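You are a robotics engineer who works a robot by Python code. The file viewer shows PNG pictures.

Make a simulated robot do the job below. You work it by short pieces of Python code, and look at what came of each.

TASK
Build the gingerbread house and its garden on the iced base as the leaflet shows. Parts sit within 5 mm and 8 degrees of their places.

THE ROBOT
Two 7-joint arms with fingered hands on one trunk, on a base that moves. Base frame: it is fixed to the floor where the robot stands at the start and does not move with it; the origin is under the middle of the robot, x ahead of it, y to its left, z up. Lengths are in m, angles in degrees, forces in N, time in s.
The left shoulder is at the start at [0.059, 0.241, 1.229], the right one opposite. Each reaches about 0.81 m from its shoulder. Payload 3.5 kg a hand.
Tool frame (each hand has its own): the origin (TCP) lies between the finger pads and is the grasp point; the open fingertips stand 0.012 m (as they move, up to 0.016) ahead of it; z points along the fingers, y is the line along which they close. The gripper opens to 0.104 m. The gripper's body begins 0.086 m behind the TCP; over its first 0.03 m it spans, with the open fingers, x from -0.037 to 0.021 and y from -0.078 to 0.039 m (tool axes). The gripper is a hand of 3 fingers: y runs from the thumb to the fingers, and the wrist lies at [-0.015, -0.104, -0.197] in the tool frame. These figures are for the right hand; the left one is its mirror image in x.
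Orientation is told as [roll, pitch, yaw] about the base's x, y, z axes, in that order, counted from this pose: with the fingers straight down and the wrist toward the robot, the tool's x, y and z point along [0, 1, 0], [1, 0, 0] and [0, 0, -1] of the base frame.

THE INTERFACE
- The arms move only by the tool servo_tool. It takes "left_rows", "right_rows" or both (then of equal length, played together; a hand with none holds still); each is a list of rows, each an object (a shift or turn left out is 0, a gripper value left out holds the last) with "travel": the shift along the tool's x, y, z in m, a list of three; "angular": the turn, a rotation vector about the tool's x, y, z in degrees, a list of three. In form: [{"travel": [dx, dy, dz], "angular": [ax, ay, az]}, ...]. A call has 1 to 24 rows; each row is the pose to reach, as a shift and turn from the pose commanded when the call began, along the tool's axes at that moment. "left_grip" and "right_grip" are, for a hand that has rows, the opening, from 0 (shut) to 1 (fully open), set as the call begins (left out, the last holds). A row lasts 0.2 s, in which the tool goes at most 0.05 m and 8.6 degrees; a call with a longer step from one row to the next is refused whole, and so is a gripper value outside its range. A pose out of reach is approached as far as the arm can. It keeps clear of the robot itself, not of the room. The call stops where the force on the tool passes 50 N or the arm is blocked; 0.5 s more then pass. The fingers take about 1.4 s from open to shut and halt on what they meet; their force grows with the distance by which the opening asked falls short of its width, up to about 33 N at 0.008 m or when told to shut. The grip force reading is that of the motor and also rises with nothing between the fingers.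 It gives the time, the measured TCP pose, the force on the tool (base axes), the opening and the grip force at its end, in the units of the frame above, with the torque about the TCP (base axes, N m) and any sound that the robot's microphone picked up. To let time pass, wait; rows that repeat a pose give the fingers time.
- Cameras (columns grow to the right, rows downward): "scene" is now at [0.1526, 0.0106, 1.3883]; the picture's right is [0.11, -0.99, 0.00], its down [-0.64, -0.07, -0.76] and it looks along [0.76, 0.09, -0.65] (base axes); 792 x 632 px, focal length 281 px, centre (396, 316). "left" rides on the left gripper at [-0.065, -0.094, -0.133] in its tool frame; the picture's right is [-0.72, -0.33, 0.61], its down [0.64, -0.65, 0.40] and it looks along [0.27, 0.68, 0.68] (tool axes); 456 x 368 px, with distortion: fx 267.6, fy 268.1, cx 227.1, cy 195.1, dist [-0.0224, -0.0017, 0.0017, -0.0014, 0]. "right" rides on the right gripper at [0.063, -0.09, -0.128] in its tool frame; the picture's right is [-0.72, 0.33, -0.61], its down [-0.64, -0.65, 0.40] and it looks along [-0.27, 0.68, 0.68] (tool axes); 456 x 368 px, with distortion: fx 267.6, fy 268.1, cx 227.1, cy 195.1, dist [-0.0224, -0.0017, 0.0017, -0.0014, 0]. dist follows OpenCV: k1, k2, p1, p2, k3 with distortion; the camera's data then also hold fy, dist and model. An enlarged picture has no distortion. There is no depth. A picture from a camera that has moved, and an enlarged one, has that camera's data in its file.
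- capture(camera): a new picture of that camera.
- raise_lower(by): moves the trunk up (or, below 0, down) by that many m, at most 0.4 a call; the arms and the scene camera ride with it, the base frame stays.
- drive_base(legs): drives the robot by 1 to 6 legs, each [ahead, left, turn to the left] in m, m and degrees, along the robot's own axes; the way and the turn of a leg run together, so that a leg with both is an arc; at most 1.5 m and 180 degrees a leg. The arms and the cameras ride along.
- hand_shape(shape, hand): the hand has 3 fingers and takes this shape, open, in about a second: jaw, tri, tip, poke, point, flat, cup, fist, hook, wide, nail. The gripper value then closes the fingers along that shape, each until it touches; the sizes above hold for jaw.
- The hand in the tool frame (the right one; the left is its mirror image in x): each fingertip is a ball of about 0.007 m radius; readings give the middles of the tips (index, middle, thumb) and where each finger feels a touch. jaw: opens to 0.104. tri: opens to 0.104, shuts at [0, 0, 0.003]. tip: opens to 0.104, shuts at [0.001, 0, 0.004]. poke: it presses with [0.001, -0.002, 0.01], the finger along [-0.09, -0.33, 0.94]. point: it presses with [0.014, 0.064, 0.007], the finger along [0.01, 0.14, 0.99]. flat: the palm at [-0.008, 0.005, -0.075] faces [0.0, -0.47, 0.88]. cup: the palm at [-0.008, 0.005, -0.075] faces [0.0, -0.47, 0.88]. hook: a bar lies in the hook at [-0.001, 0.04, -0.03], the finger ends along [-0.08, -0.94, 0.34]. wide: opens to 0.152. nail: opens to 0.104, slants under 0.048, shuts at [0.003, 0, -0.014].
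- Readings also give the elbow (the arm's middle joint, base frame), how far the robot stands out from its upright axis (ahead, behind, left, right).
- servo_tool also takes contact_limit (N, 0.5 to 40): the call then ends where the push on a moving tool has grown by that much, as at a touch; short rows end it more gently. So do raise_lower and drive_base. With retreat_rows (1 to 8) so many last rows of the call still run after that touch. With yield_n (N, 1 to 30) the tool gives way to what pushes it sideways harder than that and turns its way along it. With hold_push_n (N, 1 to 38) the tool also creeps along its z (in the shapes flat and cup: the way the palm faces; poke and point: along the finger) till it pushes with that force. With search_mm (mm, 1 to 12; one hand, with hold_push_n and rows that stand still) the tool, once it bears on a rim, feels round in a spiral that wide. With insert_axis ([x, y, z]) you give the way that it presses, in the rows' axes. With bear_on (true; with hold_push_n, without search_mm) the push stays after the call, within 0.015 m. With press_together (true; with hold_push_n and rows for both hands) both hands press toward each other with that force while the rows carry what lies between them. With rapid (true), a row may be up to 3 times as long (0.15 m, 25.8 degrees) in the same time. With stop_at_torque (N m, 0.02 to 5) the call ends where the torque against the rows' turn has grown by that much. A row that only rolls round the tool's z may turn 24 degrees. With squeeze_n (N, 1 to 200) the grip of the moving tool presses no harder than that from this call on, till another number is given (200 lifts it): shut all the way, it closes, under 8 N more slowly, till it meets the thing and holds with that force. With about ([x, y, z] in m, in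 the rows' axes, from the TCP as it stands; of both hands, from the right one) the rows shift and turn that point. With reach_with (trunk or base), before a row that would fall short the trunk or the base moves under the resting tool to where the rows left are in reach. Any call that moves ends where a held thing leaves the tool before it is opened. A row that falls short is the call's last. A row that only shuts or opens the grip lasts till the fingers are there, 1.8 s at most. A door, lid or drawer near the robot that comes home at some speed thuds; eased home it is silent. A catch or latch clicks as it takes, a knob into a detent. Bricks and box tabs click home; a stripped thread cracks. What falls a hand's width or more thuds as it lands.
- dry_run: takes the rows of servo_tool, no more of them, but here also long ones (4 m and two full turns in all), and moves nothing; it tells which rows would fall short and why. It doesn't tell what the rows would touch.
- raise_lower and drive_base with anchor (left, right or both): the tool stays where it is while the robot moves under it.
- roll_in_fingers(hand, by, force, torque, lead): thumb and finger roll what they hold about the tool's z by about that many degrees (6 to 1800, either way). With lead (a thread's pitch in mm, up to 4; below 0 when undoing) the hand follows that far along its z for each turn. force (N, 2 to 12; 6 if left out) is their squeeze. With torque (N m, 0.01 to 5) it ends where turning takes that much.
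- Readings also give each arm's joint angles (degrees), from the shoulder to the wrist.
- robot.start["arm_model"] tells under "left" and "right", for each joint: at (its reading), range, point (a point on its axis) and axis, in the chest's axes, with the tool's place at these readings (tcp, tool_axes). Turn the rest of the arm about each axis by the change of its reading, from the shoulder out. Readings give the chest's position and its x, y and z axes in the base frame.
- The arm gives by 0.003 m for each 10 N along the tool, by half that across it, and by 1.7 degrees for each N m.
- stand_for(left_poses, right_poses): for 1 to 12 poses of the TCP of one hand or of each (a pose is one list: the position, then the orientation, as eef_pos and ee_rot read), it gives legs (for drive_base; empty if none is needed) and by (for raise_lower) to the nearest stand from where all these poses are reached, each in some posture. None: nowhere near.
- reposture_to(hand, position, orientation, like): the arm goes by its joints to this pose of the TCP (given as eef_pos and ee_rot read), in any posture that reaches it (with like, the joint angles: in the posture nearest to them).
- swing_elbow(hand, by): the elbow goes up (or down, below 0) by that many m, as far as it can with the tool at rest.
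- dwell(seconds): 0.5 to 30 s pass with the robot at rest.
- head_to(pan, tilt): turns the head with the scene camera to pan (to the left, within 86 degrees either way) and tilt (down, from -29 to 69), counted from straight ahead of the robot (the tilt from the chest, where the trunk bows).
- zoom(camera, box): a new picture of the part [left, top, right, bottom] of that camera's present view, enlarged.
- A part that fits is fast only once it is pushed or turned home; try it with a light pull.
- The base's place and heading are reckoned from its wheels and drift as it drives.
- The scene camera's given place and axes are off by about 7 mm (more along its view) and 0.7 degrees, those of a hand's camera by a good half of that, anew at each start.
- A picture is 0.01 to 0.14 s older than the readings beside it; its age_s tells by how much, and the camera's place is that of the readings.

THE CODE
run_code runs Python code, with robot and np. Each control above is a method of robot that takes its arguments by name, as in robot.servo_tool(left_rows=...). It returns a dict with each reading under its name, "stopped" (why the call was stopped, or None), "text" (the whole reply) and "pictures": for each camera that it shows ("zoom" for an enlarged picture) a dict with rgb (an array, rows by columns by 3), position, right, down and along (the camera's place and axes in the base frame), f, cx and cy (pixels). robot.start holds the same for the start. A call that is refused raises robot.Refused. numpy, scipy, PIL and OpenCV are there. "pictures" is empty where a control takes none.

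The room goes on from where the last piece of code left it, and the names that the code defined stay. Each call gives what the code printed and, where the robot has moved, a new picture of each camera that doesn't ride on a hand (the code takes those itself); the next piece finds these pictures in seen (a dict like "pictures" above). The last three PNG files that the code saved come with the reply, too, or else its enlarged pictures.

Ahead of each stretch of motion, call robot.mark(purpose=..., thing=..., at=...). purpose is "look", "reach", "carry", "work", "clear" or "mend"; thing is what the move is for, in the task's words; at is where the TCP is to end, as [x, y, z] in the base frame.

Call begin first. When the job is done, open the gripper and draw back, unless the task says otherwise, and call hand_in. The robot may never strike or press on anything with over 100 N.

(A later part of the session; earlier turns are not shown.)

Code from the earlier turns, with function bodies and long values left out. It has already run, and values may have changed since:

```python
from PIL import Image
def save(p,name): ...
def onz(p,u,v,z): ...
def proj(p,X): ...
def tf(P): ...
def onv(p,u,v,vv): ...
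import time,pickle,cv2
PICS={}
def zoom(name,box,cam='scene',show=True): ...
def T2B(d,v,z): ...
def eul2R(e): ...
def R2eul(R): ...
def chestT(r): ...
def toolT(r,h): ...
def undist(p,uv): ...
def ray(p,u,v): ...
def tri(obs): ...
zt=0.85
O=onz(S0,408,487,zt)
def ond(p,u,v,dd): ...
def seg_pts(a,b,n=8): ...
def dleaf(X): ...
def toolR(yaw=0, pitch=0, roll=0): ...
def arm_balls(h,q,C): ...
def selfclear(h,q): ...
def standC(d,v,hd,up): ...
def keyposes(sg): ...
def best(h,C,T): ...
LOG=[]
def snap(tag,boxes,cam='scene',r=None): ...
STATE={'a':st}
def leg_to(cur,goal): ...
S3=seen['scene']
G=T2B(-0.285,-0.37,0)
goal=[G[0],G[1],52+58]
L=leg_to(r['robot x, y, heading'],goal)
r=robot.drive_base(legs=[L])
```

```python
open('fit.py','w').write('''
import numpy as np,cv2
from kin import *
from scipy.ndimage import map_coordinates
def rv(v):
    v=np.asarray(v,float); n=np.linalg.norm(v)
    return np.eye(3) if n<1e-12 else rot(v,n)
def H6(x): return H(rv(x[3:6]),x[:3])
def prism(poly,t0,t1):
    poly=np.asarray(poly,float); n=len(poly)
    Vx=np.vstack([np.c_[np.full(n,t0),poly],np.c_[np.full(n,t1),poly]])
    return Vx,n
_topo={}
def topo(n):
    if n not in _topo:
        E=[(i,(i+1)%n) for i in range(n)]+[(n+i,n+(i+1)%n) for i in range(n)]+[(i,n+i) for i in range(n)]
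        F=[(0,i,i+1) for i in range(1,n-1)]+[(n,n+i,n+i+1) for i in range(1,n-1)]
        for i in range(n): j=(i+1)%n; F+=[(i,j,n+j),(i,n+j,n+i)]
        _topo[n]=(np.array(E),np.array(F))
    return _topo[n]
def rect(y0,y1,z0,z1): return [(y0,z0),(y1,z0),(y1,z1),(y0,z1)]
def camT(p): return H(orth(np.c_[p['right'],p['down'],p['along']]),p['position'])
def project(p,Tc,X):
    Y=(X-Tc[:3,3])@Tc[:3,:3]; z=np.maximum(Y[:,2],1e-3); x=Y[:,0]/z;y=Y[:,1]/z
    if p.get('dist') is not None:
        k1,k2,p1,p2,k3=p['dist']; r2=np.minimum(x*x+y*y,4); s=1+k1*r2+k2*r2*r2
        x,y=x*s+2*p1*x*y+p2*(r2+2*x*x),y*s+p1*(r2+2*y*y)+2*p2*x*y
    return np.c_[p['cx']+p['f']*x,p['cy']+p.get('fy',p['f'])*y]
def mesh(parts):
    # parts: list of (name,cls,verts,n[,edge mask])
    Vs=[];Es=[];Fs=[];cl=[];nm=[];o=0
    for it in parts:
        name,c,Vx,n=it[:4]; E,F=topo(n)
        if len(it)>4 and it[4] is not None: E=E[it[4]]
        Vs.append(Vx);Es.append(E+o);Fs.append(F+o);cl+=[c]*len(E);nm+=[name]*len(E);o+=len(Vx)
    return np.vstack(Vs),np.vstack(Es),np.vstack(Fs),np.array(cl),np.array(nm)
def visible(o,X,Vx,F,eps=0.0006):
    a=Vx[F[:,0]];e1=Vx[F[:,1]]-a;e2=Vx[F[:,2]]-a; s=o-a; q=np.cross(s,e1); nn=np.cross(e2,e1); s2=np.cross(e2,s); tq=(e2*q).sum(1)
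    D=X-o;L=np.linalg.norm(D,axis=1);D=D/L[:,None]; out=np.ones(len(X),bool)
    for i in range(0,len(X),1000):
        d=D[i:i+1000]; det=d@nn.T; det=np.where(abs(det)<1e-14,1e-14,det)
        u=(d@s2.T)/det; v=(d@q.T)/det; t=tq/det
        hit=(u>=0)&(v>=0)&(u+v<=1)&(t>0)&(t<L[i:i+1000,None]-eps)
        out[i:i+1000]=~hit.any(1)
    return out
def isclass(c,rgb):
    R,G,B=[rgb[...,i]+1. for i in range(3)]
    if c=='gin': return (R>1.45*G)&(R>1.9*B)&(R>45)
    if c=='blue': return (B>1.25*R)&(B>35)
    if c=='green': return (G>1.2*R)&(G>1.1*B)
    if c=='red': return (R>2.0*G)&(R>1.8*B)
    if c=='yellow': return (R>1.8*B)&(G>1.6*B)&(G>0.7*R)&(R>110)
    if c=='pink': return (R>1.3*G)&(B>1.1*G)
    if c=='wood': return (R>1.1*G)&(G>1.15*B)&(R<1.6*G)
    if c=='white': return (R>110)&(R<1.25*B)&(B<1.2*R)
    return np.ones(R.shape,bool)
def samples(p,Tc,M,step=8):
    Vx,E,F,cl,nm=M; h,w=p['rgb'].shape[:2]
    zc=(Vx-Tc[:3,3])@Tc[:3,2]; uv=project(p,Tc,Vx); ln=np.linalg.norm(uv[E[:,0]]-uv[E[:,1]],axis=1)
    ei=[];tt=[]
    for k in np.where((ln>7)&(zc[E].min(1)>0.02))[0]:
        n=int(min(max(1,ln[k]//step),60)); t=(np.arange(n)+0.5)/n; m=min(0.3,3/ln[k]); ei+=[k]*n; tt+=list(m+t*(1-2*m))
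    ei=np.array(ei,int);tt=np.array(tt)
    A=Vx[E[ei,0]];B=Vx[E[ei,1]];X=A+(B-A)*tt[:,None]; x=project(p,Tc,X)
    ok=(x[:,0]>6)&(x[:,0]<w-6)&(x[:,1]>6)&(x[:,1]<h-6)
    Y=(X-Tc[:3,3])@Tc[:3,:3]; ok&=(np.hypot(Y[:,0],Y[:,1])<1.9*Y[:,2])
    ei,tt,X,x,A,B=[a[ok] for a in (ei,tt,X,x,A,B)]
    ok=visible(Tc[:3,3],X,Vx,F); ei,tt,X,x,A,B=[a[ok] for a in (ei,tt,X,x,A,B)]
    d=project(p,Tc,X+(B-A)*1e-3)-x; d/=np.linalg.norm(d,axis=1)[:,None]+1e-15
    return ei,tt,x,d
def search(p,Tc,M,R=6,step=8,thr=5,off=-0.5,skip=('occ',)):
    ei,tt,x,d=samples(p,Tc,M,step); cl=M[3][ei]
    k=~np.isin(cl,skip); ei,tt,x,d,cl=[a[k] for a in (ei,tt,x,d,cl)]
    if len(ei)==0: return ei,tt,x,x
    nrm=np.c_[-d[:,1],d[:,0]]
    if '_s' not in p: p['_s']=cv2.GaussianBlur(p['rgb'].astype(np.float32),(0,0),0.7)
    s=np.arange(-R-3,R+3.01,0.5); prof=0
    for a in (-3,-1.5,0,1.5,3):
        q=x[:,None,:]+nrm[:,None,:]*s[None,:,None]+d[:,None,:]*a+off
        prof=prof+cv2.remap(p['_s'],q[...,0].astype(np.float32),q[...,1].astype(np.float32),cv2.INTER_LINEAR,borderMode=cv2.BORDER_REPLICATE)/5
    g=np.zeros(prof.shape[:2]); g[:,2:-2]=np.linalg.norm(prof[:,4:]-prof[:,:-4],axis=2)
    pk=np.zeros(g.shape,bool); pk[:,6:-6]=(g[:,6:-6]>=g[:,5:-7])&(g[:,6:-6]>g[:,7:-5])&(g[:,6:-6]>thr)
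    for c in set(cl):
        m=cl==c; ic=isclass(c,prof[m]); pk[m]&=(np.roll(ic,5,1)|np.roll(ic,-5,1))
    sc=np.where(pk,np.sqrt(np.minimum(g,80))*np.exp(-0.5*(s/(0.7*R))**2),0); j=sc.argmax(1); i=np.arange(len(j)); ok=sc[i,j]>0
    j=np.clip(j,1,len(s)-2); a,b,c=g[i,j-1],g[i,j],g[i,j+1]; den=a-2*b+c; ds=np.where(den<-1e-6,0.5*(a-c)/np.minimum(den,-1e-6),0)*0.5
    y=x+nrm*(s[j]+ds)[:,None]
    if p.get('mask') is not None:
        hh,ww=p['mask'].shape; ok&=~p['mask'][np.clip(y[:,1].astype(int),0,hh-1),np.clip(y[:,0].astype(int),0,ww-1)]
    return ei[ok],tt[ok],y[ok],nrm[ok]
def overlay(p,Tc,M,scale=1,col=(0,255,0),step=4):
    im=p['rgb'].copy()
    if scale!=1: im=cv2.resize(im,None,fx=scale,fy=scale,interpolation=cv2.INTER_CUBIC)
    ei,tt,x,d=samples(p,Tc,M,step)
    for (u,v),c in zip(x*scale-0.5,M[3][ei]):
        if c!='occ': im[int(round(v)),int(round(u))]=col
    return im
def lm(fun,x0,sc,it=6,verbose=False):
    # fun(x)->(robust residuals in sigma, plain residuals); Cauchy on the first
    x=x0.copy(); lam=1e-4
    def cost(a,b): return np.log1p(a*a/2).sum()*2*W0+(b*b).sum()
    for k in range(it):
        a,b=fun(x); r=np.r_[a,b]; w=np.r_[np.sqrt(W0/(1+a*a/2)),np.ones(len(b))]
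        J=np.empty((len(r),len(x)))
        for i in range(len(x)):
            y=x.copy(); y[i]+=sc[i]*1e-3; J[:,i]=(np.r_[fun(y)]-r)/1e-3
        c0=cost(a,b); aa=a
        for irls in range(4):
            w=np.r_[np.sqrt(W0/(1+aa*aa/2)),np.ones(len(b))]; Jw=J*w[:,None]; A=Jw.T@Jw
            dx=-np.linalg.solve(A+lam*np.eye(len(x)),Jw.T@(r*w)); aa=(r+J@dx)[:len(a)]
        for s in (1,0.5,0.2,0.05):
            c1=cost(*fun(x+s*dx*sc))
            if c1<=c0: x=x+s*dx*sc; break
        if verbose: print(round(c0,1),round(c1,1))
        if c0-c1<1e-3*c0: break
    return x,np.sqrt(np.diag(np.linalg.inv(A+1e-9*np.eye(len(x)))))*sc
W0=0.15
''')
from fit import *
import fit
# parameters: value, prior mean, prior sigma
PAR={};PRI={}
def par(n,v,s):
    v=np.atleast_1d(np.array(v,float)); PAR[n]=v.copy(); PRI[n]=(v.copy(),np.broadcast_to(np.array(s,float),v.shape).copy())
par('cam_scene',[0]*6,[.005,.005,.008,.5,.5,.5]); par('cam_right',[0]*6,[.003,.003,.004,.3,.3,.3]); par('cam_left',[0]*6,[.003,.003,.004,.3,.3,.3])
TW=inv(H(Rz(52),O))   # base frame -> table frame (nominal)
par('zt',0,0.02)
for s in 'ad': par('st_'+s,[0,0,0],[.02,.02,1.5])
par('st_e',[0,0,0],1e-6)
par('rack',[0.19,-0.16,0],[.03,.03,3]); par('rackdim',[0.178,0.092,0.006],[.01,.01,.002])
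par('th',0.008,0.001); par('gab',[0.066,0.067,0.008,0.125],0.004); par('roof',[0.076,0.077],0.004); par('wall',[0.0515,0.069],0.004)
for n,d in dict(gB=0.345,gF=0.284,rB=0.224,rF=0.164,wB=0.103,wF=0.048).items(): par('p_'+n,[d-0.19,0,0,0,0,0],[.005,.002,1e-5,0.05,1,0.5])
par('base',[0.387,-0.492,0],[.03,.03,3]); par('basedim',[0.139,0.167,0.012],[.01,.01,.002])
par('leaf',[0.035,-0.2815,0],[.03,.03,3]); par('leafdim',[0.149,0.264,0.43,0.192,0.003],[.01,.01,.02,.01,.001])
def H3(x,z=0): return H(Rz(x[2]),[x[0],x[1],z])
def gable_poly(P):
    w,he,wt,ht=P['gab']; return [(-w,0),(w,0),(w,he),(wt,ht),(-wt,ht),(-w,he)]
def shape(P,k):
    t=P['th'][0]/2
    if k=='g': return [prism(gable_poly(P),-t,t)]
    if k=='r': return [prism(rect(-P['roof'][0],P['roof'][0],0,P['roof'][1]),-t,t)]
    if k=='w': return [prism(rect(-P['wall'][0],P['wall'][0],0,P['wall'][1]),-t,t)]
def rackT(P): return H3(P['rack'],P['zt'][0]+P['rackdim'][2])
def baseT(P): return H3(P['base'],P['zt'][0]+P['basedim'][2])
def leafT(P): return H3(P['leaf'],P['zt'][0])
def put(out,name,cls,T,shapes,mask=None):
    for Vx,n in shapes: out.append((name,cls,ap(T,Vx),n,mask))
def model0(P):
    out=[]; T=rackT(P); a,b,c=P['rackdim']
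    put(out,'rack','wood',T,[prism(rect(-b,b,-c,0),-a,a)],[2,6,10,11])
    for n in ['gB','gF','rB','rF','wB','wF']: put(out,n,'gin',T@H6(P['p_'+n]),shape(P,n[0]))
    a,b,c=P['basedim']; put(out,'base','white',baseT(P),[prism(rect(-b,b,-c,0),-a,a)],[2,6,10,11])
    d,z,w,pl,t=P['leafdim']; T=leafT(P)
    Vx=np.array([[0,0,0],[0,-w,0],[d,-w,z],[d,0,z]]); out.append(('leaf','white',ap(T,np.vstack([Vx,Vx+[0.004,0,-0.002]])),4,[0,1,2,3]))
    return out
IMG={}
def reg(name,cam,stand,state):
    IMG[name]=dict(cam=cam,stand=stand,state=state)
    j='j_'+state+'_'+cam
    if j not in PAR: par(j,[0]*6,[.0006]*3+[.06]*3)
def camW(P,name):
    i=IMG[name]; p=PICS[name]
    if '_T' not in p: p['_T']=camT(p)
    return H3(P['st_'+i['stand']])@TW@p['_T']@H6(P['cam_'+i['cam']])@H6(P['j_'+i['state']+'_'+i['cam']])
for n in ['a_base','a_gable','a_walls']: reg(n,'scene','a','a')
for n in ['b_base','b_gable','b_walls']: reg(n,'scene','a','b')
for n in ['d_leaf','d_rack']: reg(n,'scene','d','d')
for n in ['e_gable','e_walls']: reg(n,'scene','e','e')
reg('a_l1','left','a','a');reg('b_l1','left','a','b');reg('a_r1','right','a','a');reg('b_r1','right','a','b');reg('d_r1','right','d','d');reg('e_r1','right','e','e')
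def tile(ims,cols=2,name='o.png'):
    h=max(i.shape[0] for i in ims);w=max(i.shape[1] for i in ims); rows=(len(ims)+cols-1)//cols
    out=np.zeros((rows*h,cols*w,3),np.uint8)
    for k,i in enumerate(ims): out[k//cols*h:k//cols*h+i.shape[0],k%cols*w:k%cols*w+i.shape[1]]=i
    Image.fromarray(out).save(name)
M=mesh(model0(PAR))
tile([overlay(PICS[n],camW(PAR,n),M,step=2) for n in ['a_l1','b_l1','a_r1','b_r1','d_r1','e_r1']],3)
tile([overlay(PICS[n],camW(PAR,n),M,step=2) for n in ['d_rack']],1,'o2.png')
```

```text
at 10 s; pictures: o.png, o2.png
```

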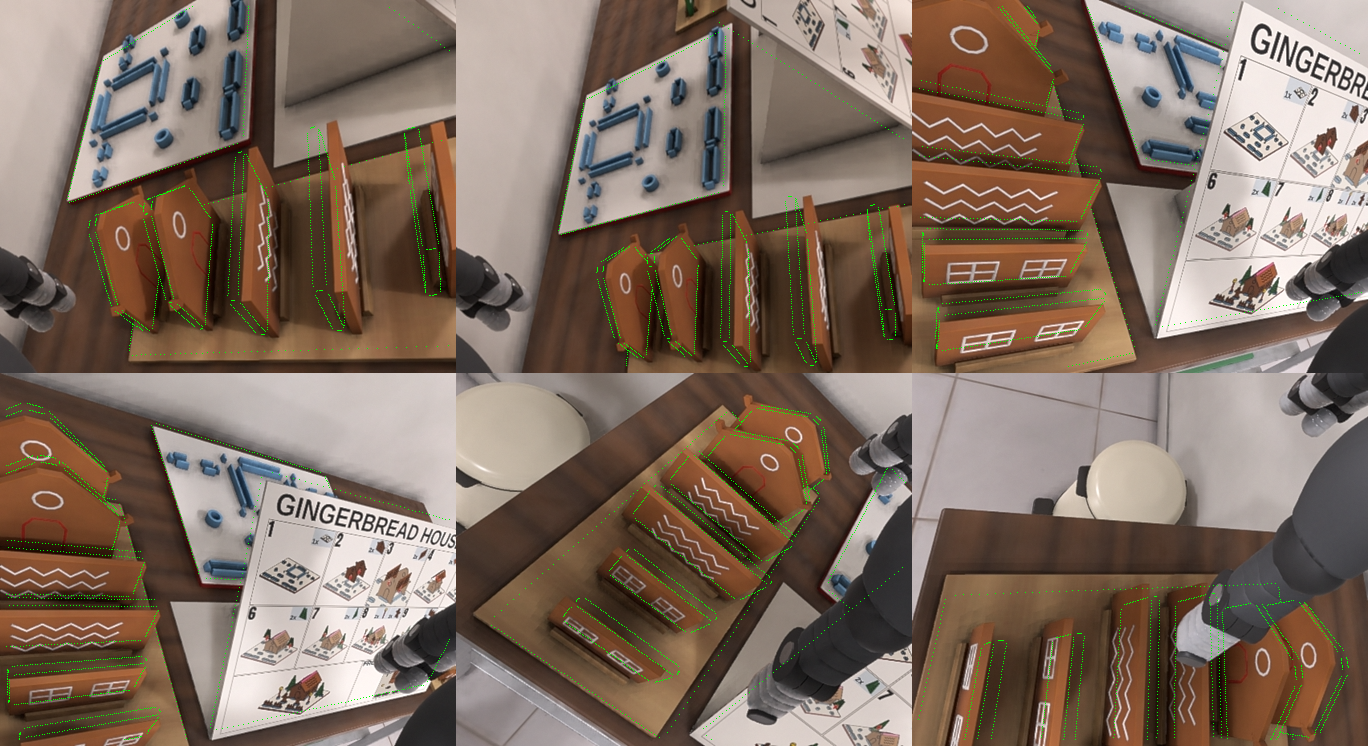

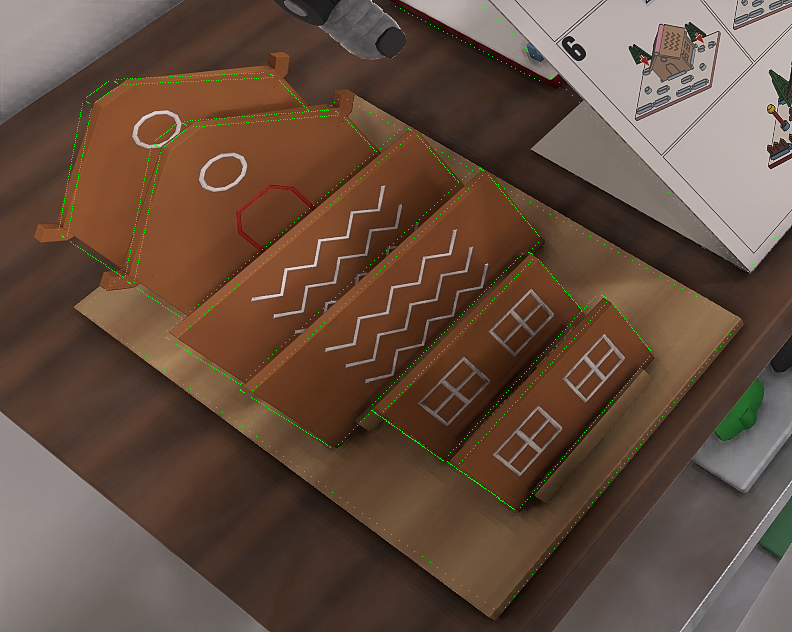

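```python
PTS=[]
def pts(img,lst):
    for part,vi,u,v in lst: PTS.append((img,part,vi,np.array([u,v],float)))
pts('a_base',[('base',2,457,567),('base',6,79,329),('base',7,473,131),('leaf',3,566,161)])
pts('b_base',[('base',2,444,557),('base',6,101,326),('base',7,464,121),('leaf',3,538,242)])
pts('a_gable',[('rack',6,45,404),('gB',1,149,403),('gF',1,238,483),('rB',1,314,583),('rB',2,298,447),('rB',3,591,245),('rF',3,706,320),('gB',7+2,215,105),('gF',3,321,180)])
pts('a_walls',[('rack',3,717,247),('rack',2,385,615),('rF',1,121,290),('rF',2,115,154),('wB',1,290,353),('wB',2,296,233),('wB',3,490,66),('wF',1,411,457),('wF',2,429,340),('wF',3,619,153),('leaf',0,713,181)])
pts('a_l1',[('base',2,249,141),('base',6,67,200),('rack',6,129,360),('rF',3,336,123),('rB',3,257,148),('rB',1,279,337),('rF',1,361,333)])
pts('b_l1',[('base',2,730-456,191),('base',6,559-456,234),('base',3,732-456,23),('rF',3,810-456,196),('rB',1,757-456,366)])
pts('a_r1',[('base',2,226,165),('rack',3,224,359),('leaf',3,330,2),('rF',3,189,181),('wF',3,193,309),('leaf',0,245,338),('wF',2,24,330),('wB',2,11,256)])
pts('b_r1',[('base',6,153,427-373),('leaf',3,265,481-373),('leaf',0,211,738-373),('rF',3,158,619-373),('wB',2,8,686-373),('base',2,200,584-373)])
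pts('d_r1',[('rack',2,475-456,609-373),('rack',3,671-456,735-373),('leaf',0,690-456,736-373),('wF',2,548-456,614-373),('wF',3,662-456,684-373),('rack',6,724-456,405-373)])
pts('e_r1',[('rack',2,33,202),('wF',2,72,249),('wB',2,152,247),('rF',2,227,211)])
pts('d_rack',[('rack',6,75,307),('rack',2,493,617),('rack',3,744,319),('rack',7,357,97),('leaf',0,751,272),('rB',2,180,342),('rF',2,254,393),('wF',3,611,301),('wB',3,538,257)])
pts('d_leaf',[('leaf',3,33,231),('leaf',0,396,608),('leaf',1,716,238)])
pts('e_gable',[('leaf',3,584,128),('rB',2,149,434),('rB',3,543,405),('rF',2,116,569),('rF',3,533,535),('rack',6,227,269),('base',6,771,6),('gB',3,329,122),('gB',4,376,120)])
pts('e_walls',[('rack',2,181,531),('wF',2,251,370),('wF',3,566,343),('wB',2,282,216),('wB',3,579,191),('rF',2,236,58),('rF',3,655,28),('wF',0,609,412),('rF',0,690,124)])
def solve(model,imgs,free,usepts=True,R=None,step=10,it=5,sig=0.7,wp=2.0,thr=5,quiet=False):
    parts=model(PAR); offs={};o=0
    for it_ in parts: offs.setdefault(it_[0],o); o+=len(it_[2])
    M=mesh(parts); E=M[1]; obs={}
    for n in imgs:
        d={}
        if R is not None: d['e']=search(PICS[n],camW(PAR,n),M,R=R,step=step,thr=thr)
        pp=[q for q in PTS if q[0]==n and q[1] in offs] if usepts else []
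        if pp: d['p']=(np.array([offs[q[1]]+q[2] for q in pp]),np.array([q[3] for q in pp]))
        obs[n]=d
    x0=np.concatenate([PAR[k] for k in free]); mu=np.concatenate([PRI[k][0] for k in free]); sg=np.concatenate([PRI[k][1] for k in free])
    def unpack(x):
        P=dict(PAR);o=0
        for k in free: P[k]=x[o:o+len(PAR[k])];o+=len(PAR[k])
        return P
    cache={}
    geo=[k for k in free if not k.startswith(('cam_','st_','j_'))]
    def fun(x,detail=False):
        P=unpack(x); key=tuple(np.concatenate([P[k] for k in geo])) if geo else 0
        if key not in cache:
            if len(cache)>400: cache.clear()
            cache[key]=np.vstack([q[2] for q in model(P)])
        Vx=cache[key]; a=[];b=[];det={}
        for n,d in obs.items():
            Tc=camW(P,n); p=PICS[n]
            if 'e' in d and len(d['e'][0]):
                ei,tt,y,nr=d['e']; X=Vx[E[ei,0]]*(1-tt[:,None])+Vx[E[ei,1]]*tt[:,None]
                e=((project(p,Tc,X)-y)*nr).sum(1); a.append(e/sig); det[n]='%d:%.2f'%(len(e),np.median(abs(e)))
            if 'p' in d:
                e=(project(p,Tc,Vx[d['p'][0]])-d['p'][1]); 
                if R is None: b.append(e.ravel()/wp); det[n]=np.round(np.linalg.norm(e,axis=1),1).tolist()
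                else: a.append(e.ravel()/wp)
        if detail: return det
        return (np.concatenate(a) if a else np.zeros(0)),np.concatenate(b+[(x-mu)/sg])
    x,sd=lm(fun,x0,sg,it)
    P=unpack(x);o=0
    for k in free: PAR[k]=P[k].copy(); SD[k]=sd[o:o+len(PAR[k])]; o+=len(PAR[k])
    if not quiet: print(fun(x,True))
SD={}
def show(keys):
    for k in keys: print(k,PAR[k],'±',np.round(SD.get(k,0),4))
allk=[k for k in PAR if k!='st_e']
t0=time.time()
solve(model0,list(IMG),allk); show([k for k in allk if not k.startswith('j_')]); print(time.time()-t0)
```

```text
{'a_base': [0.8, 0.5, 0.7, 1.1], 'a_gable': [1.2, 0.8, 0.8, 0.2, 0.8, 0.8, 1.0, 1.0, 0.8], 'a_walls': [3.7, 3.4, 0.4, 1.5, 0.6, 1.1, 1.2, 1.5, 1.6, 0.4, 0.5], 'b_base': [1.6, 2.1, 1.2, 0.4], 'd_leaf': [1.6, 1.3, 0.3], 'd_rack': [4.4, 2.4, 2.7, 8.2, 1.1, 2.6, 0.5, 3.3, 3.0], 'e_gable': [1.7, 0.4, 1.3, 0.7, 0.3, 2.9, 1.0, 0.6, 1.6], 'e_walls': [1.3, 2.2, 2.5, 0.7, 1.9, 1.4, 3.3, 1.8, 1.8], 'a_l1': [1.0, 2.0, 1.9, 0.9, 0.2, 0.9, 1.1], 'b_l1': [1.4, 0.9, 1.1, 1.9, 3.0], 'a_r1': [2.3, 1.8, 2.6, 4.3, 1.9, 1.6, 2.5, 2.7], 'b_r1': [1.2, 0.8, 1.5, 3.2, 1.3, 1.2], 'd_r1': [7.3, 13.7, 2.0, 13.2, 3.8, 2.1], 'e_r1': [1.6, 3.1, 1.4, 2.1]}
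cam_scene [ 0.0022  0.0084 -0.0095  0.1876  0.1233 -0.1814] ± [0.0017 0.0023 0.0023 0.1205 0.1619 0.1582]
cam_right [ 0.0005 -0.0005 -0.0037 -0.1752 -0.122   0.0498] ± [0.0022 0.0019 0.0024 0.2045 0.1994 0.1825]
cam_left [-0.0001  0.0007  0.0012 -0.2344  0.1955 -0.1241] ± [0.0022 0.002  0.0028 0.2171 0.224  0.2233]
zt [-0.0003] ± [0.0038]
st_a [-0.0011  0.0051 -0.6507] ± [0.0022 0.0031 0.156 ]
st_d [-0.0012  0.0037 -0.6897] ± [0.0018 0.002  0.1838]
rack [ 0.1812 -0.1516 -0.9858] ± [0.0028 0.0021 0.2348]
rackdim [0.1774 0.096  0.0058] ± [0.0012 0.0007 0.0012]
th [0.0088] ± [0.0008]
gab [0.0659 0.067  0.0093 0.1251] ± [0.001  0.004  0.0005 0.0013]
roof [0.0753 0.0787] ± [0.0005 0.0008]
wall [0.0508 0.0706] ± [0.0004 0.0009]
p_gB [ 0.1506 -0.0008 -0.      0.0023 -1.2875 -0.1377] ± [0.0015 0.0007 0.     0.0499 0.6366 0.4844]
p_gF [ 0.0903 -0.0007  0.      0.0005  0.5498  0.1076] ± [0.0013 0.0009 0.     0.0499 0.626  0.4898]
p_rB [ 0.03   -0.0001 -0.     -0.0017 -0.5295 -0.1574] ± [0.0009 0.0005 0.     0.0497 0.5893 0.2748]
p_rF [-0.0305  0.      0.      0.0077 -0.3919 -0.1371] ± [0.0008 0.0004 0.     0.0496 0.4707 0.2085]
p_wB [-0.0912 -0.0002 -0.     -0.     -0.1421 -0.0812] ± [0.0011 0.0005 0.     0.0498 0.5856 0.3051]
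p_wF [-0.1462 -0.0001  0.      0.0012 -0.4604  0.0955] ± [0.0012 0.0004 0.     0.0497 0.4469 0.2559]
base [ 0.3727 -0.4908 -1.1823] ± [0.0043 0.0033 0.2936]
basedim [0.1399 0.1686 0.0105] ± [0.0011 0.0015 0.0015]
leaf [ 0.0203 -0.2727 -1.1377] ± [0.0021 0.0017 0.3579]
leafdim [0.151  0.2633 0.4226 0.192  0.003 ] ± [0.0013 0.0019 0.0036 0.01   0.001 ]
1.4717652797698975
at 10 s; pictures: none, as the robot has not moved
```

```python
PTS[:]=[q for q in PTS if not (q[0]=='d_r1' and (q[1],q[2]) in [('rack',3),('wF',2),('rack',2)])]
solve(model0,list(IMG),allk,quiet=True)
for R in [5,3,2]: solve(model0,list(IMG),allk,R=R,quiet=R>2)
show([k for k in allk if not k.startswith('j_')]); print({k:PAR[k].round(4) for k in allk if k.startswith('j_')})
M=mesh(model0(PAR))
tile([overlay(PICS[n],camW(PAR,n),M,step=3) for n in ['a_l1','a_r1','d_r1','e_r1']],2)
tile([overlay(PICS[n],camW(PAR,n),M,step=3) for n in ['e_gable']],1,'o2.png')
```

```text
{'a_base': '280:0.09', 'a_gable': '610:0.21', 'a_walls': '442:0.25', 'b_base': '289:0.14', 'b_gable': '575:0.19', 'b_walls': '414:0.19', 'd_leaf': '276:0.15', 'd_rack': '648:0.20', 'e_gable': '530:0.31', 'e_walls': '434:0.34', 'a_l1': '334:0.24', 'b_l1': '267:0.25', 'a_r1': '348:0.23', 'b_r1': '319:0.17', 'd_r1': '314:0.21', 'e_r1': '226:0.26'}
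cam_scene [-0.0004  0.0072 -0.0134  0.277   0.3026 -0.3019] ± [0.0009 0.0017 0.0018 0.0475 0.1164 0.1219]
cam_right [-0.0016 -0.0015 -0.0073 -0.0558  0.3527 -0.126 ] ± [0.0018 0.0013 0.002  0.1138 0.0972 0.1205]
cam_left [-0.0003  0.0006  0.0035 -0.0438  0.1724 -0.2458] ± [0.0015 0.0015 0.0022 0.1251 0.1138 0.1392]
zt [0.0054] ± [0.003]
st_a [ 0.0003  0.0061 -0.6771] ± [0.0019 0.0023 0.0728]
st_d [-0.002   0.0028 -0.4743] ± [0.0013 0.0015 0.079 ]
rack [ 0.1827 -0.1503 -0.9001] ± [0.002  0.0017 0.1679]
rackdim [0.1788 0.0956 0.0027] ± [0.0007 0.0004 0.0004]
th [0.007] ± [0.]
gab [0.0655 0.0757 0.0091 0.1229] ± [0.0003 0.0004 0.0002 0.0006]
roof [0.0756 0.0786] ± [0.0003 0.0004]
wall [0.0509 0.0705] ± [0.0002 0.0004]
p_gB [ 0.149  -0.0001  0.     -0.0001 -0.1181 -0.1382] ± [0.0007 0.0001 0.     0.0473 0.1787 0.1373]
p_gF [ 0.0886 -0.0002  0.     -0.0018 -0.1627 -0.0397] ± [0.0004 0.0001 0.     0.0469 0.1439 0.099 ]
p_rB [ 0.0282 -0.0002  0.      0.0141 -0.3635 -0.1266] ± [0.0002 0.0001 0.     0.0461 0.1404 0.061 ]
p_rF [-0.0323 -0.0002  0.      0.0133 -0.341  -0.124 ] ± [0.0002 0.0001 0.     0.0453 0.1295 0.0517]
p_wB [-0.0928 -0.0002  0.     -0.0002 -0.343  -0.0536] ± [0.0004 0.0001 0.     0.0475 0.1387 0.0707]
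p_wF [-0.1484 -0.0002  0.      0.0011 -0.0449 -0.0045] ± [0.0006 0.0001 0.     0.0482 0.1198 0.074 ]
base [ 0.3763 -0.4941 -0.9421] ± [0.0028 0.0023 0.1756]
basedim [0.1409 0.1711 0.0064] ± [0.0006 0.0007 0.0006]
leaf [ 0.0194 -0.2715 -0.9403] ± [0.0014 0.0013 0.1787]
leafdim [0.154  0.2602 0.4223 0.192  0.003 ] ± [0.0007 0.0011 0.0022 0.01   0.001 ]
{'j_a_scene': array([ 0.    ,  0.0002,  0.0001, -0.0158,  0.0222, -0.0082]), 'j_b_scene': array([ 0.0002, -0.0002, -0.0004, -0.008 ,  0.0194, -0.0038]), 'j_d_scene': array([-0.0005,  0.0005, -0.0001, -0.0083, -0.0237, -0.0331]), 'j_e_scene': array([ 0.0002, -0.0004,  0.0003,  0.0362, -0.0135,  0.0408]), 'j_a_left': array([ 0.0002,  0.0005, -0.0002, -0.0177,  0.0134, -0.0044]), 'j_b_left': array([-0.0002, -0.0004,  0.0003,  0.016 , -0.0065, -0.0055]), 'j_a_right': array([ 0.0002, -0.0003,  0.0003,  0.0037,  0.0342,  0.0191]), 'j_b_right': array([-0.0003,  0.0001, -0.0004,  0.0098, -0.0335, -0.0165]), 'j_d_right': array([ 0.0002,  0.0007,  0.0002, -0.0317,  0.0246, -0.0322]), 'j_e_right': array([-0.0002, -0.0005, -0.0003,  0.0159, -0.0112,  0.0246])}
at 10 s; pictures: o.png, o2.png
```

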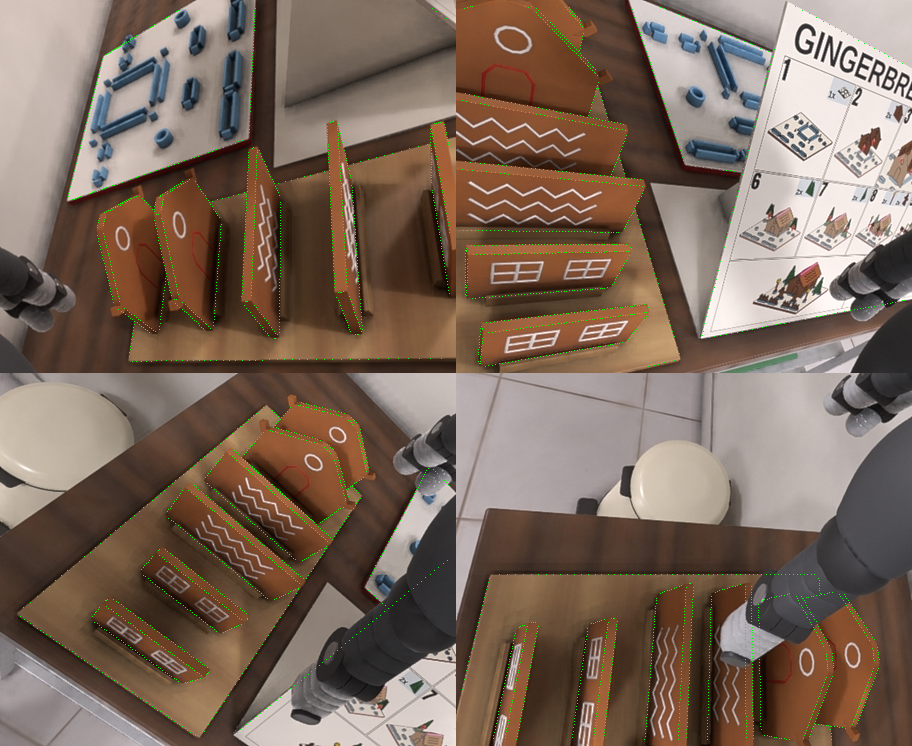

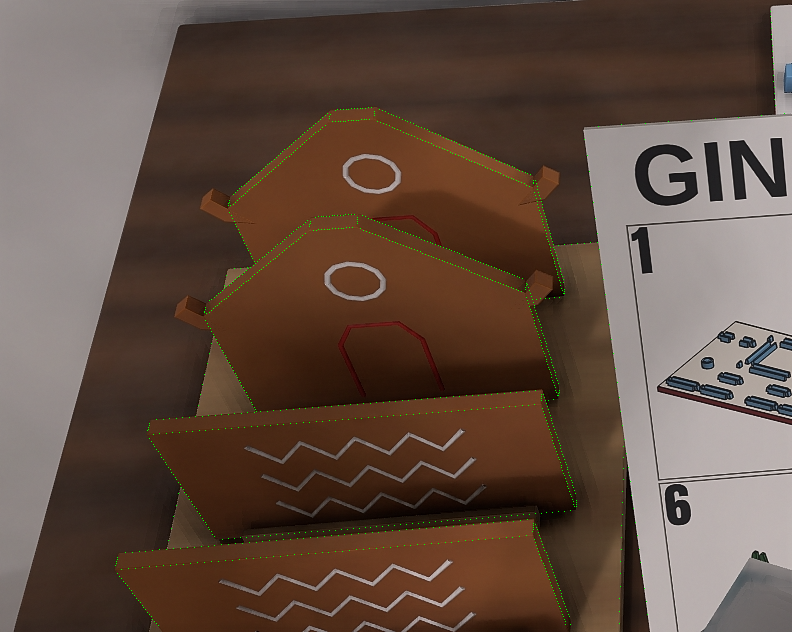

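```python
par('basedim',[0.14,0.17,0.0064],[.0001,.0001,.003])
for R in [3,2]: solve(model0,list(IMG),allk,R=R,quiet=True)
show(['cam_scene','cam_right','zt','rack','rackdim','th','gab','roof','wall','p_gB','p_wF','base','basedim'])
def crop(name,box,s=3):
    im=PICS[name]['rgb'][box[1]:box[3],box[0]:box[2]]; im=cv2.resize(im,None,fx=s,fy=s,interpolation=cv2.INTER_CUBIC)
    return (255*(im/255.)**0.75).astype(np.uint8)
Image.fromarray(crop('a_base',[140,140,640,560],2)).save('o.png')
def rayW(name,u,v):
    p=PICS[name]; Tc=camW(PAR,name); x,y=undist(p,[u,v])[0]; d=Tc[:3,:3]@[x,y,1]; return Tc[:3,3],d/np.linalg.norm(d)
def hit(name,u,v,T,axis=2,val=0):
    o,d=rayW(name,u,v); Ti=inv(T); o=ap(Ti,o); d=Ti[:3,:3]@d; return o+d*(val-o[axis])/d[axis]
def triW(obs,T=np.eye(4)):
    A=np.zeros((3,3));b=np.zeros(3); rs=[rayW(n,*uv) for n,uv in obs]
    for o,d in rs:
        Mm=np.eye(3)-np.outer(d,d);A+=Mm;b+=Mm@o
    X=np.linalg.solve(A,b); return ap(inv(T),X),[round(float(np.linalg.norm(np.cross(X-o,d)))*1000,1) for o,d in rs]
```

```text
cam_scene [-0.0007  0.0075 -0.013   0.2547  0.3066 -0.321 ] ± [0.0009 0.0017 0.0018 0.0468 0.1165 0.1202]
cam_right [-0.0023 -0.0012 -0.0085 -0.0705  0.3255 -0.1348] ± [0.0017 0.0013 0.0018 0.1139 0.0963 0.1195]
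zt [0.0084] ± [0.0024]
rack [ 0.1803 -0.1511 -0.8706] ± [0.0011 0.0016 0.1675]
rackdim [0.1778 0.095  0.0023] ± [0.0002 0.0001 0.0004]
th [0.0069] ± [0.]
gab [0.0651 0.0752 0.0092 0.122 ] ± [0.0001 0.0002 0.0002 0.0003]
roof [0.0752 0.0782] ± [0.0001 0.0002]
wall [0.0506 0.0701] ± [0.0001 0.0002]
p_gB [ 0.1481 -0.0002  0.      0.0003  0.0015 -0.1492] ± [0.0003 0.0001 0.     0.0474 0.1764 0.1378]
p_wF [-0.1475 -0.0002  0.      0.0013 -0.1279 -0.0282] ± [0.0002 0.0001 0.     0.0482 0.1178 0.0743]
base [ 0.3731 -0.4928 -0.9093] ± [0.0013 0.0021 0.1731]
basedim [0.14   0.17   0.0057] ± [0.0001 0.0001 0.0006]
at 10 s; pictures: o.png
```

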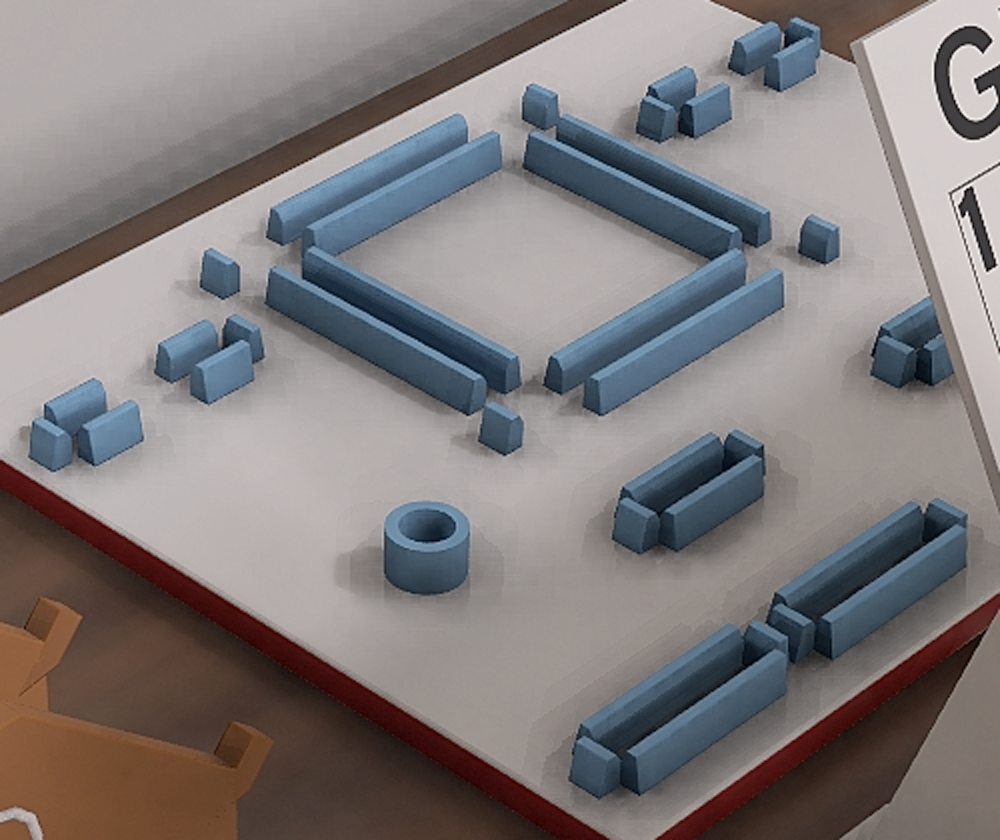

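```python
TB=baseT(PAR)
def hb(u,v,z=0): return hit('a_base',140+u/2,140+v/2,TB,2,z)[:2].round(4)
for n,l in dict(gF_front=[(600,414),(783,308),(583,405)],gF_back=[(562,391),(544,383)],stopFL=[(507,455),(523,447),(479,440)],stopFR=[(823,263),(838,256),(799,252)],stopBL=[(224,298),(240,291),(200,285)],wL_out=[(469,414),(486,404),(266,303)],wL_in=[(505,394),(521,386)],gB_back=[(267,236),(283,245)],gB_front=[(501,168)],wR_in=[(524,164)],wR_out=[(756,246),(770,239)],t1=[(54,471),(30,457),(93,465),(144,437),(78,457)],t2=[(206,403),(255,377),(170,382),(155,374),(264,356)],t3=[(661,141),(637,130),(693,137),(731,118)],t4=[(779,91),(816,72),(742,75)],man=[(640,553),(612,537),(675,550),(764,494),(659,541)],man2=[(899,387),(870,373),(932,385)],f1=[(600,797),(570,778),(637,793),(787,690),(621,782)],f2=[(793,663),(832,659),(966,567)]).items(): print(n,[hb(*q).tolist() for q in l])
print('lamp',hb(427,593),hb(385,570),hb(469,570))
o=hit('a_base',140+600/2,140+414/2,TB); print(hit('a_base',140+600/2,140+380/2,TB,0,o[0]))
print(hit('a_base',140+427/2,140+526/2,TB,2,0.018),hit('a_base',140+427/2,140+526/2,TB,2,0.02))
```

```text
gF_front [[-0.0136, 0.0381], [-0.015, -0.0403], [-0.0074, 0.0382]]
gF_back [[0.0013, 0.0372], [0.0075, 0.0378]]
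stopFL [[-0.0089, 0.071], [-0.0094, 0.0651], [0.0013, 0.0712]]
stopFR [[-0.0078, -0.0679], [-0.0085, -0.0741], [0.001, -0.0676]]
stopBL [[0.1019, 0.071], [0.1014, 0.0651], [0.1119, 0.0711]]
wL_out [[0.0118, 0.0639], [0.0118, 0.057], [0.0915, 0.0642]]
wL_in [[0.0114, 0.0496], [0.011, 0.0435]]
gB_back [[0.1176, 0.0383], [0.1107, 0.0385]]
gB_front [[0.0957, -0.0406]]
wR_in [[0.0924, -0.0474]]
wR_out [[0.012, -0.0611], [0.0116, -0.0672]]
t1 [[0.0718, 0.1635], [0.0812, 0.1638], [0.0665, 0.1541], [0.0665, 0.1353], [0.0721, 0.1545]]
t2 [[0.0666, 0.1119], [0.0663, 0.0932], [0.0812, 0.1119], [0.087, 0.1121], [0.0721, 0.084]]
t3 [[0.072, -0.0882], [0.0817, -0.088], [0.0666, -0.0972], [0.0659, -0.1148]]
t4 [[0.0663, -0.139], [0.0658, -0.1572], [0.0811, -0.1387]]
man [[-0.0635, 0.0791], [-0.0537, 0.079], [-0.0691, 0.0716], [-0.0695, 0.0353], [-0.0635, 0.0715]]
man2 [[-0.0636, -0.0315], [-0.0535, -0.0314], [-0.0695, -0.0389]]
f1 [[-0.1208, 0.1602], [-0.111, 0.1601], [-0.126, 0.1528], [-0.1266, 0.0964], [-0.1207, 0.1525]]
f2 [[-0.1208, 0.0869], [-0.1267, 0.0786], [-0.1272, 0.0232]]
lamp [-0.0362  0.1313] [-0.0217  0.1319] [-0.0371  0.1164]
[-0.0136  0.0392  0.0117]
[-0.0327  0.1283  0.018 ] [-0.0346  0.1303  0.02  ]
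at 10 s; pictures: none, as the robot has not moved
```

```python
par('rail',[0.0042,0.006,0.012,0.003,0.004],[.001,.001,.002,.001,.002]) # half gap, width, height, chamfer w, chamfer h
par('house',[0.0515,0.0545,0.0545,0.04,0.04,0.066],.003)   # cx, gable dx, wall dy, rail half lengths, stop
par('tree',[0.0765,0.1235,0.0115,0.031,0.036],.003)
par('man',[-0.0585,0.0535,0.018,0.0215],.003)
par('fen',[-0.116,0.052,0.1255,0.028,0.031],.003)
par('lamp',[-0.0305,0.126,0.0095,0.015,0.0055],.003)
par('by',[-0.0015,0.0],[.003,.002]) # offset of the slots from the outline: y, z
def railsec(P,g=None):
    g0,w,h,cw,ch=P['rail']; g=g0 if g is None else g
    return [(g,0),(g+w,0),(g+w,h),(g+cw,h),(g,h-ch)]
def slot(P,T,runs,stops,out,name):
    # slot runs along local y; rails extruded along y
    for a,b in runs:
        Vx,n=prism(railsec(P),a,b)
        out.append((name,'blue',ap(T,np.c_[Vx[:,1],Vx[:,0],Vx[:,2]]),n,None))
        out.append((name,'blue',ap(T,np.c_[-Vx[:,1],Vx[:,0],Vx[:,2]]),n,None))
    if stops:
        Vx,n=prism(railsec(P,stops),-0.005,0.005)
        out.append((name,'blue',ap(T,Vx),n,None)); out.append((name,'blue',ap(T,Vx*[1,-1,1]),n,None))
def cyl(r,z0,z1,n=16,r1=None):
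    a=np.arange(n)*2*np.pi/n; r1=r if r1 is None else r1
    return np.vstack([np.c_[r*np.cos(a),r*np.sin(a),np.full(n,z0)],np.c_[r1*np.cos(a),r1*np.sin(a),np.full(n,z1)]]),n
def slotT(P): return baseT(P)@H(None,[0,P['by'][0],P['by'][1]])
def places(P):
    cx,gx,wy=P['house'][:3]; D={}
    D['gB']=H3([cx+gx,0,0]);D['gF']=H3([cx-gx,0,0]);D['wL']=H3([cx,wy,-90]);D['wR']=H3([cx,-wy,90])
    for s,n in ((1,'L'),(-1,'R')):
        D['t'+n]=H3([P['tree'][0],s*P['tree'][1],0]);D['m'+n]=H3([P['man'][0],s*P['man'][1],0]);D['l'+n]=H3([P['lamp'][0],s*P['lamp'][1],0])
        D['f'+n+'1']=H3([P['fen'][0],s*P['fen'][1],0]);D['f'+n+'2']=H3([P['fen'][0],s*P['fen'][2],0])
    return D
def basemodel(P,out):
    T=slotT(P); D=places(P); h=P['house']
    for n,Tl in D.items():
        Tl=T@Tl; k=n[0]
        if k=='g': slot(P,Tl,[(-h[3],h[3])],h[5],out,'s'+n)
        if k=='w': slot(P,Tl,[(-h[4],h[4])],0,out,'s'+n)
        if k=='t': t=P['tree']; slot(P,Tl,[(t[2],t[3]),(-t[3],-t[2])],t[4],out,'s'+n)
        if k=='m': t=P['man']; slot(P,Tl,[(-t[2],t[2])],t[3],out,'s'+n)
        if k=='f': t=P['fen']; slot(P,Tl,[(-t[3],t[3])],t[4],out,'s'+n)
        if k=='l':
            t=P['lamp']; put(out,'s'+n,'blue',Tl,[cyl(t[2],0,t[3],8)],[])
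def model1(P):
    out=model0(P); basemodel(P,out); return out
bk=['rail','house','tree','man','fen','by']
for R in [4,3,2]: solve(model1,['a_base','b_base'],bk,R=R,step=6,usepts=False,quiet=R>2)
show(bk)
M=mesh(model1(PAR))
im=overlay(PICS['a_base'],camW(PAR,'a_base'),M,scale=2,step=1.5,col=(255,255,0)); Image.fromarray(im[280:1120,280:1280]).save('o.png')
```

```text
{'a_base': '1399:0.23', 'b_base': '1342:0.25'}
rail [0.0041 0.0063 0.0128 0.0034 0.0044] ± [0.0001 0.0001 0.0001 0.0001 0.0001]
house [0.0512 0.0551 0.055  0.04   0.0399 0.0661] ± [0.0005 0.0001 0.0001 0.0003 0.0002 0.0002]
tree [0.0763 0.1254 0.0121 0.0301 0.0329] ± [0.0006 0.0002 0.0002 0.0003 0.0002]
man [-0.0588  0.0549  0.0181  0.0189] ± [0.0004 0.0002 0.0004 0.0003]
fen [-0.1158  0.0517  0.126   0.0281  0.0289] ± [0.0004 0.0003 0.0002 0.0003 0.0002]
by [-0.0012 -0.0006] ± [0.0006 0.0005]
at 10 s; pictures: o.png
```

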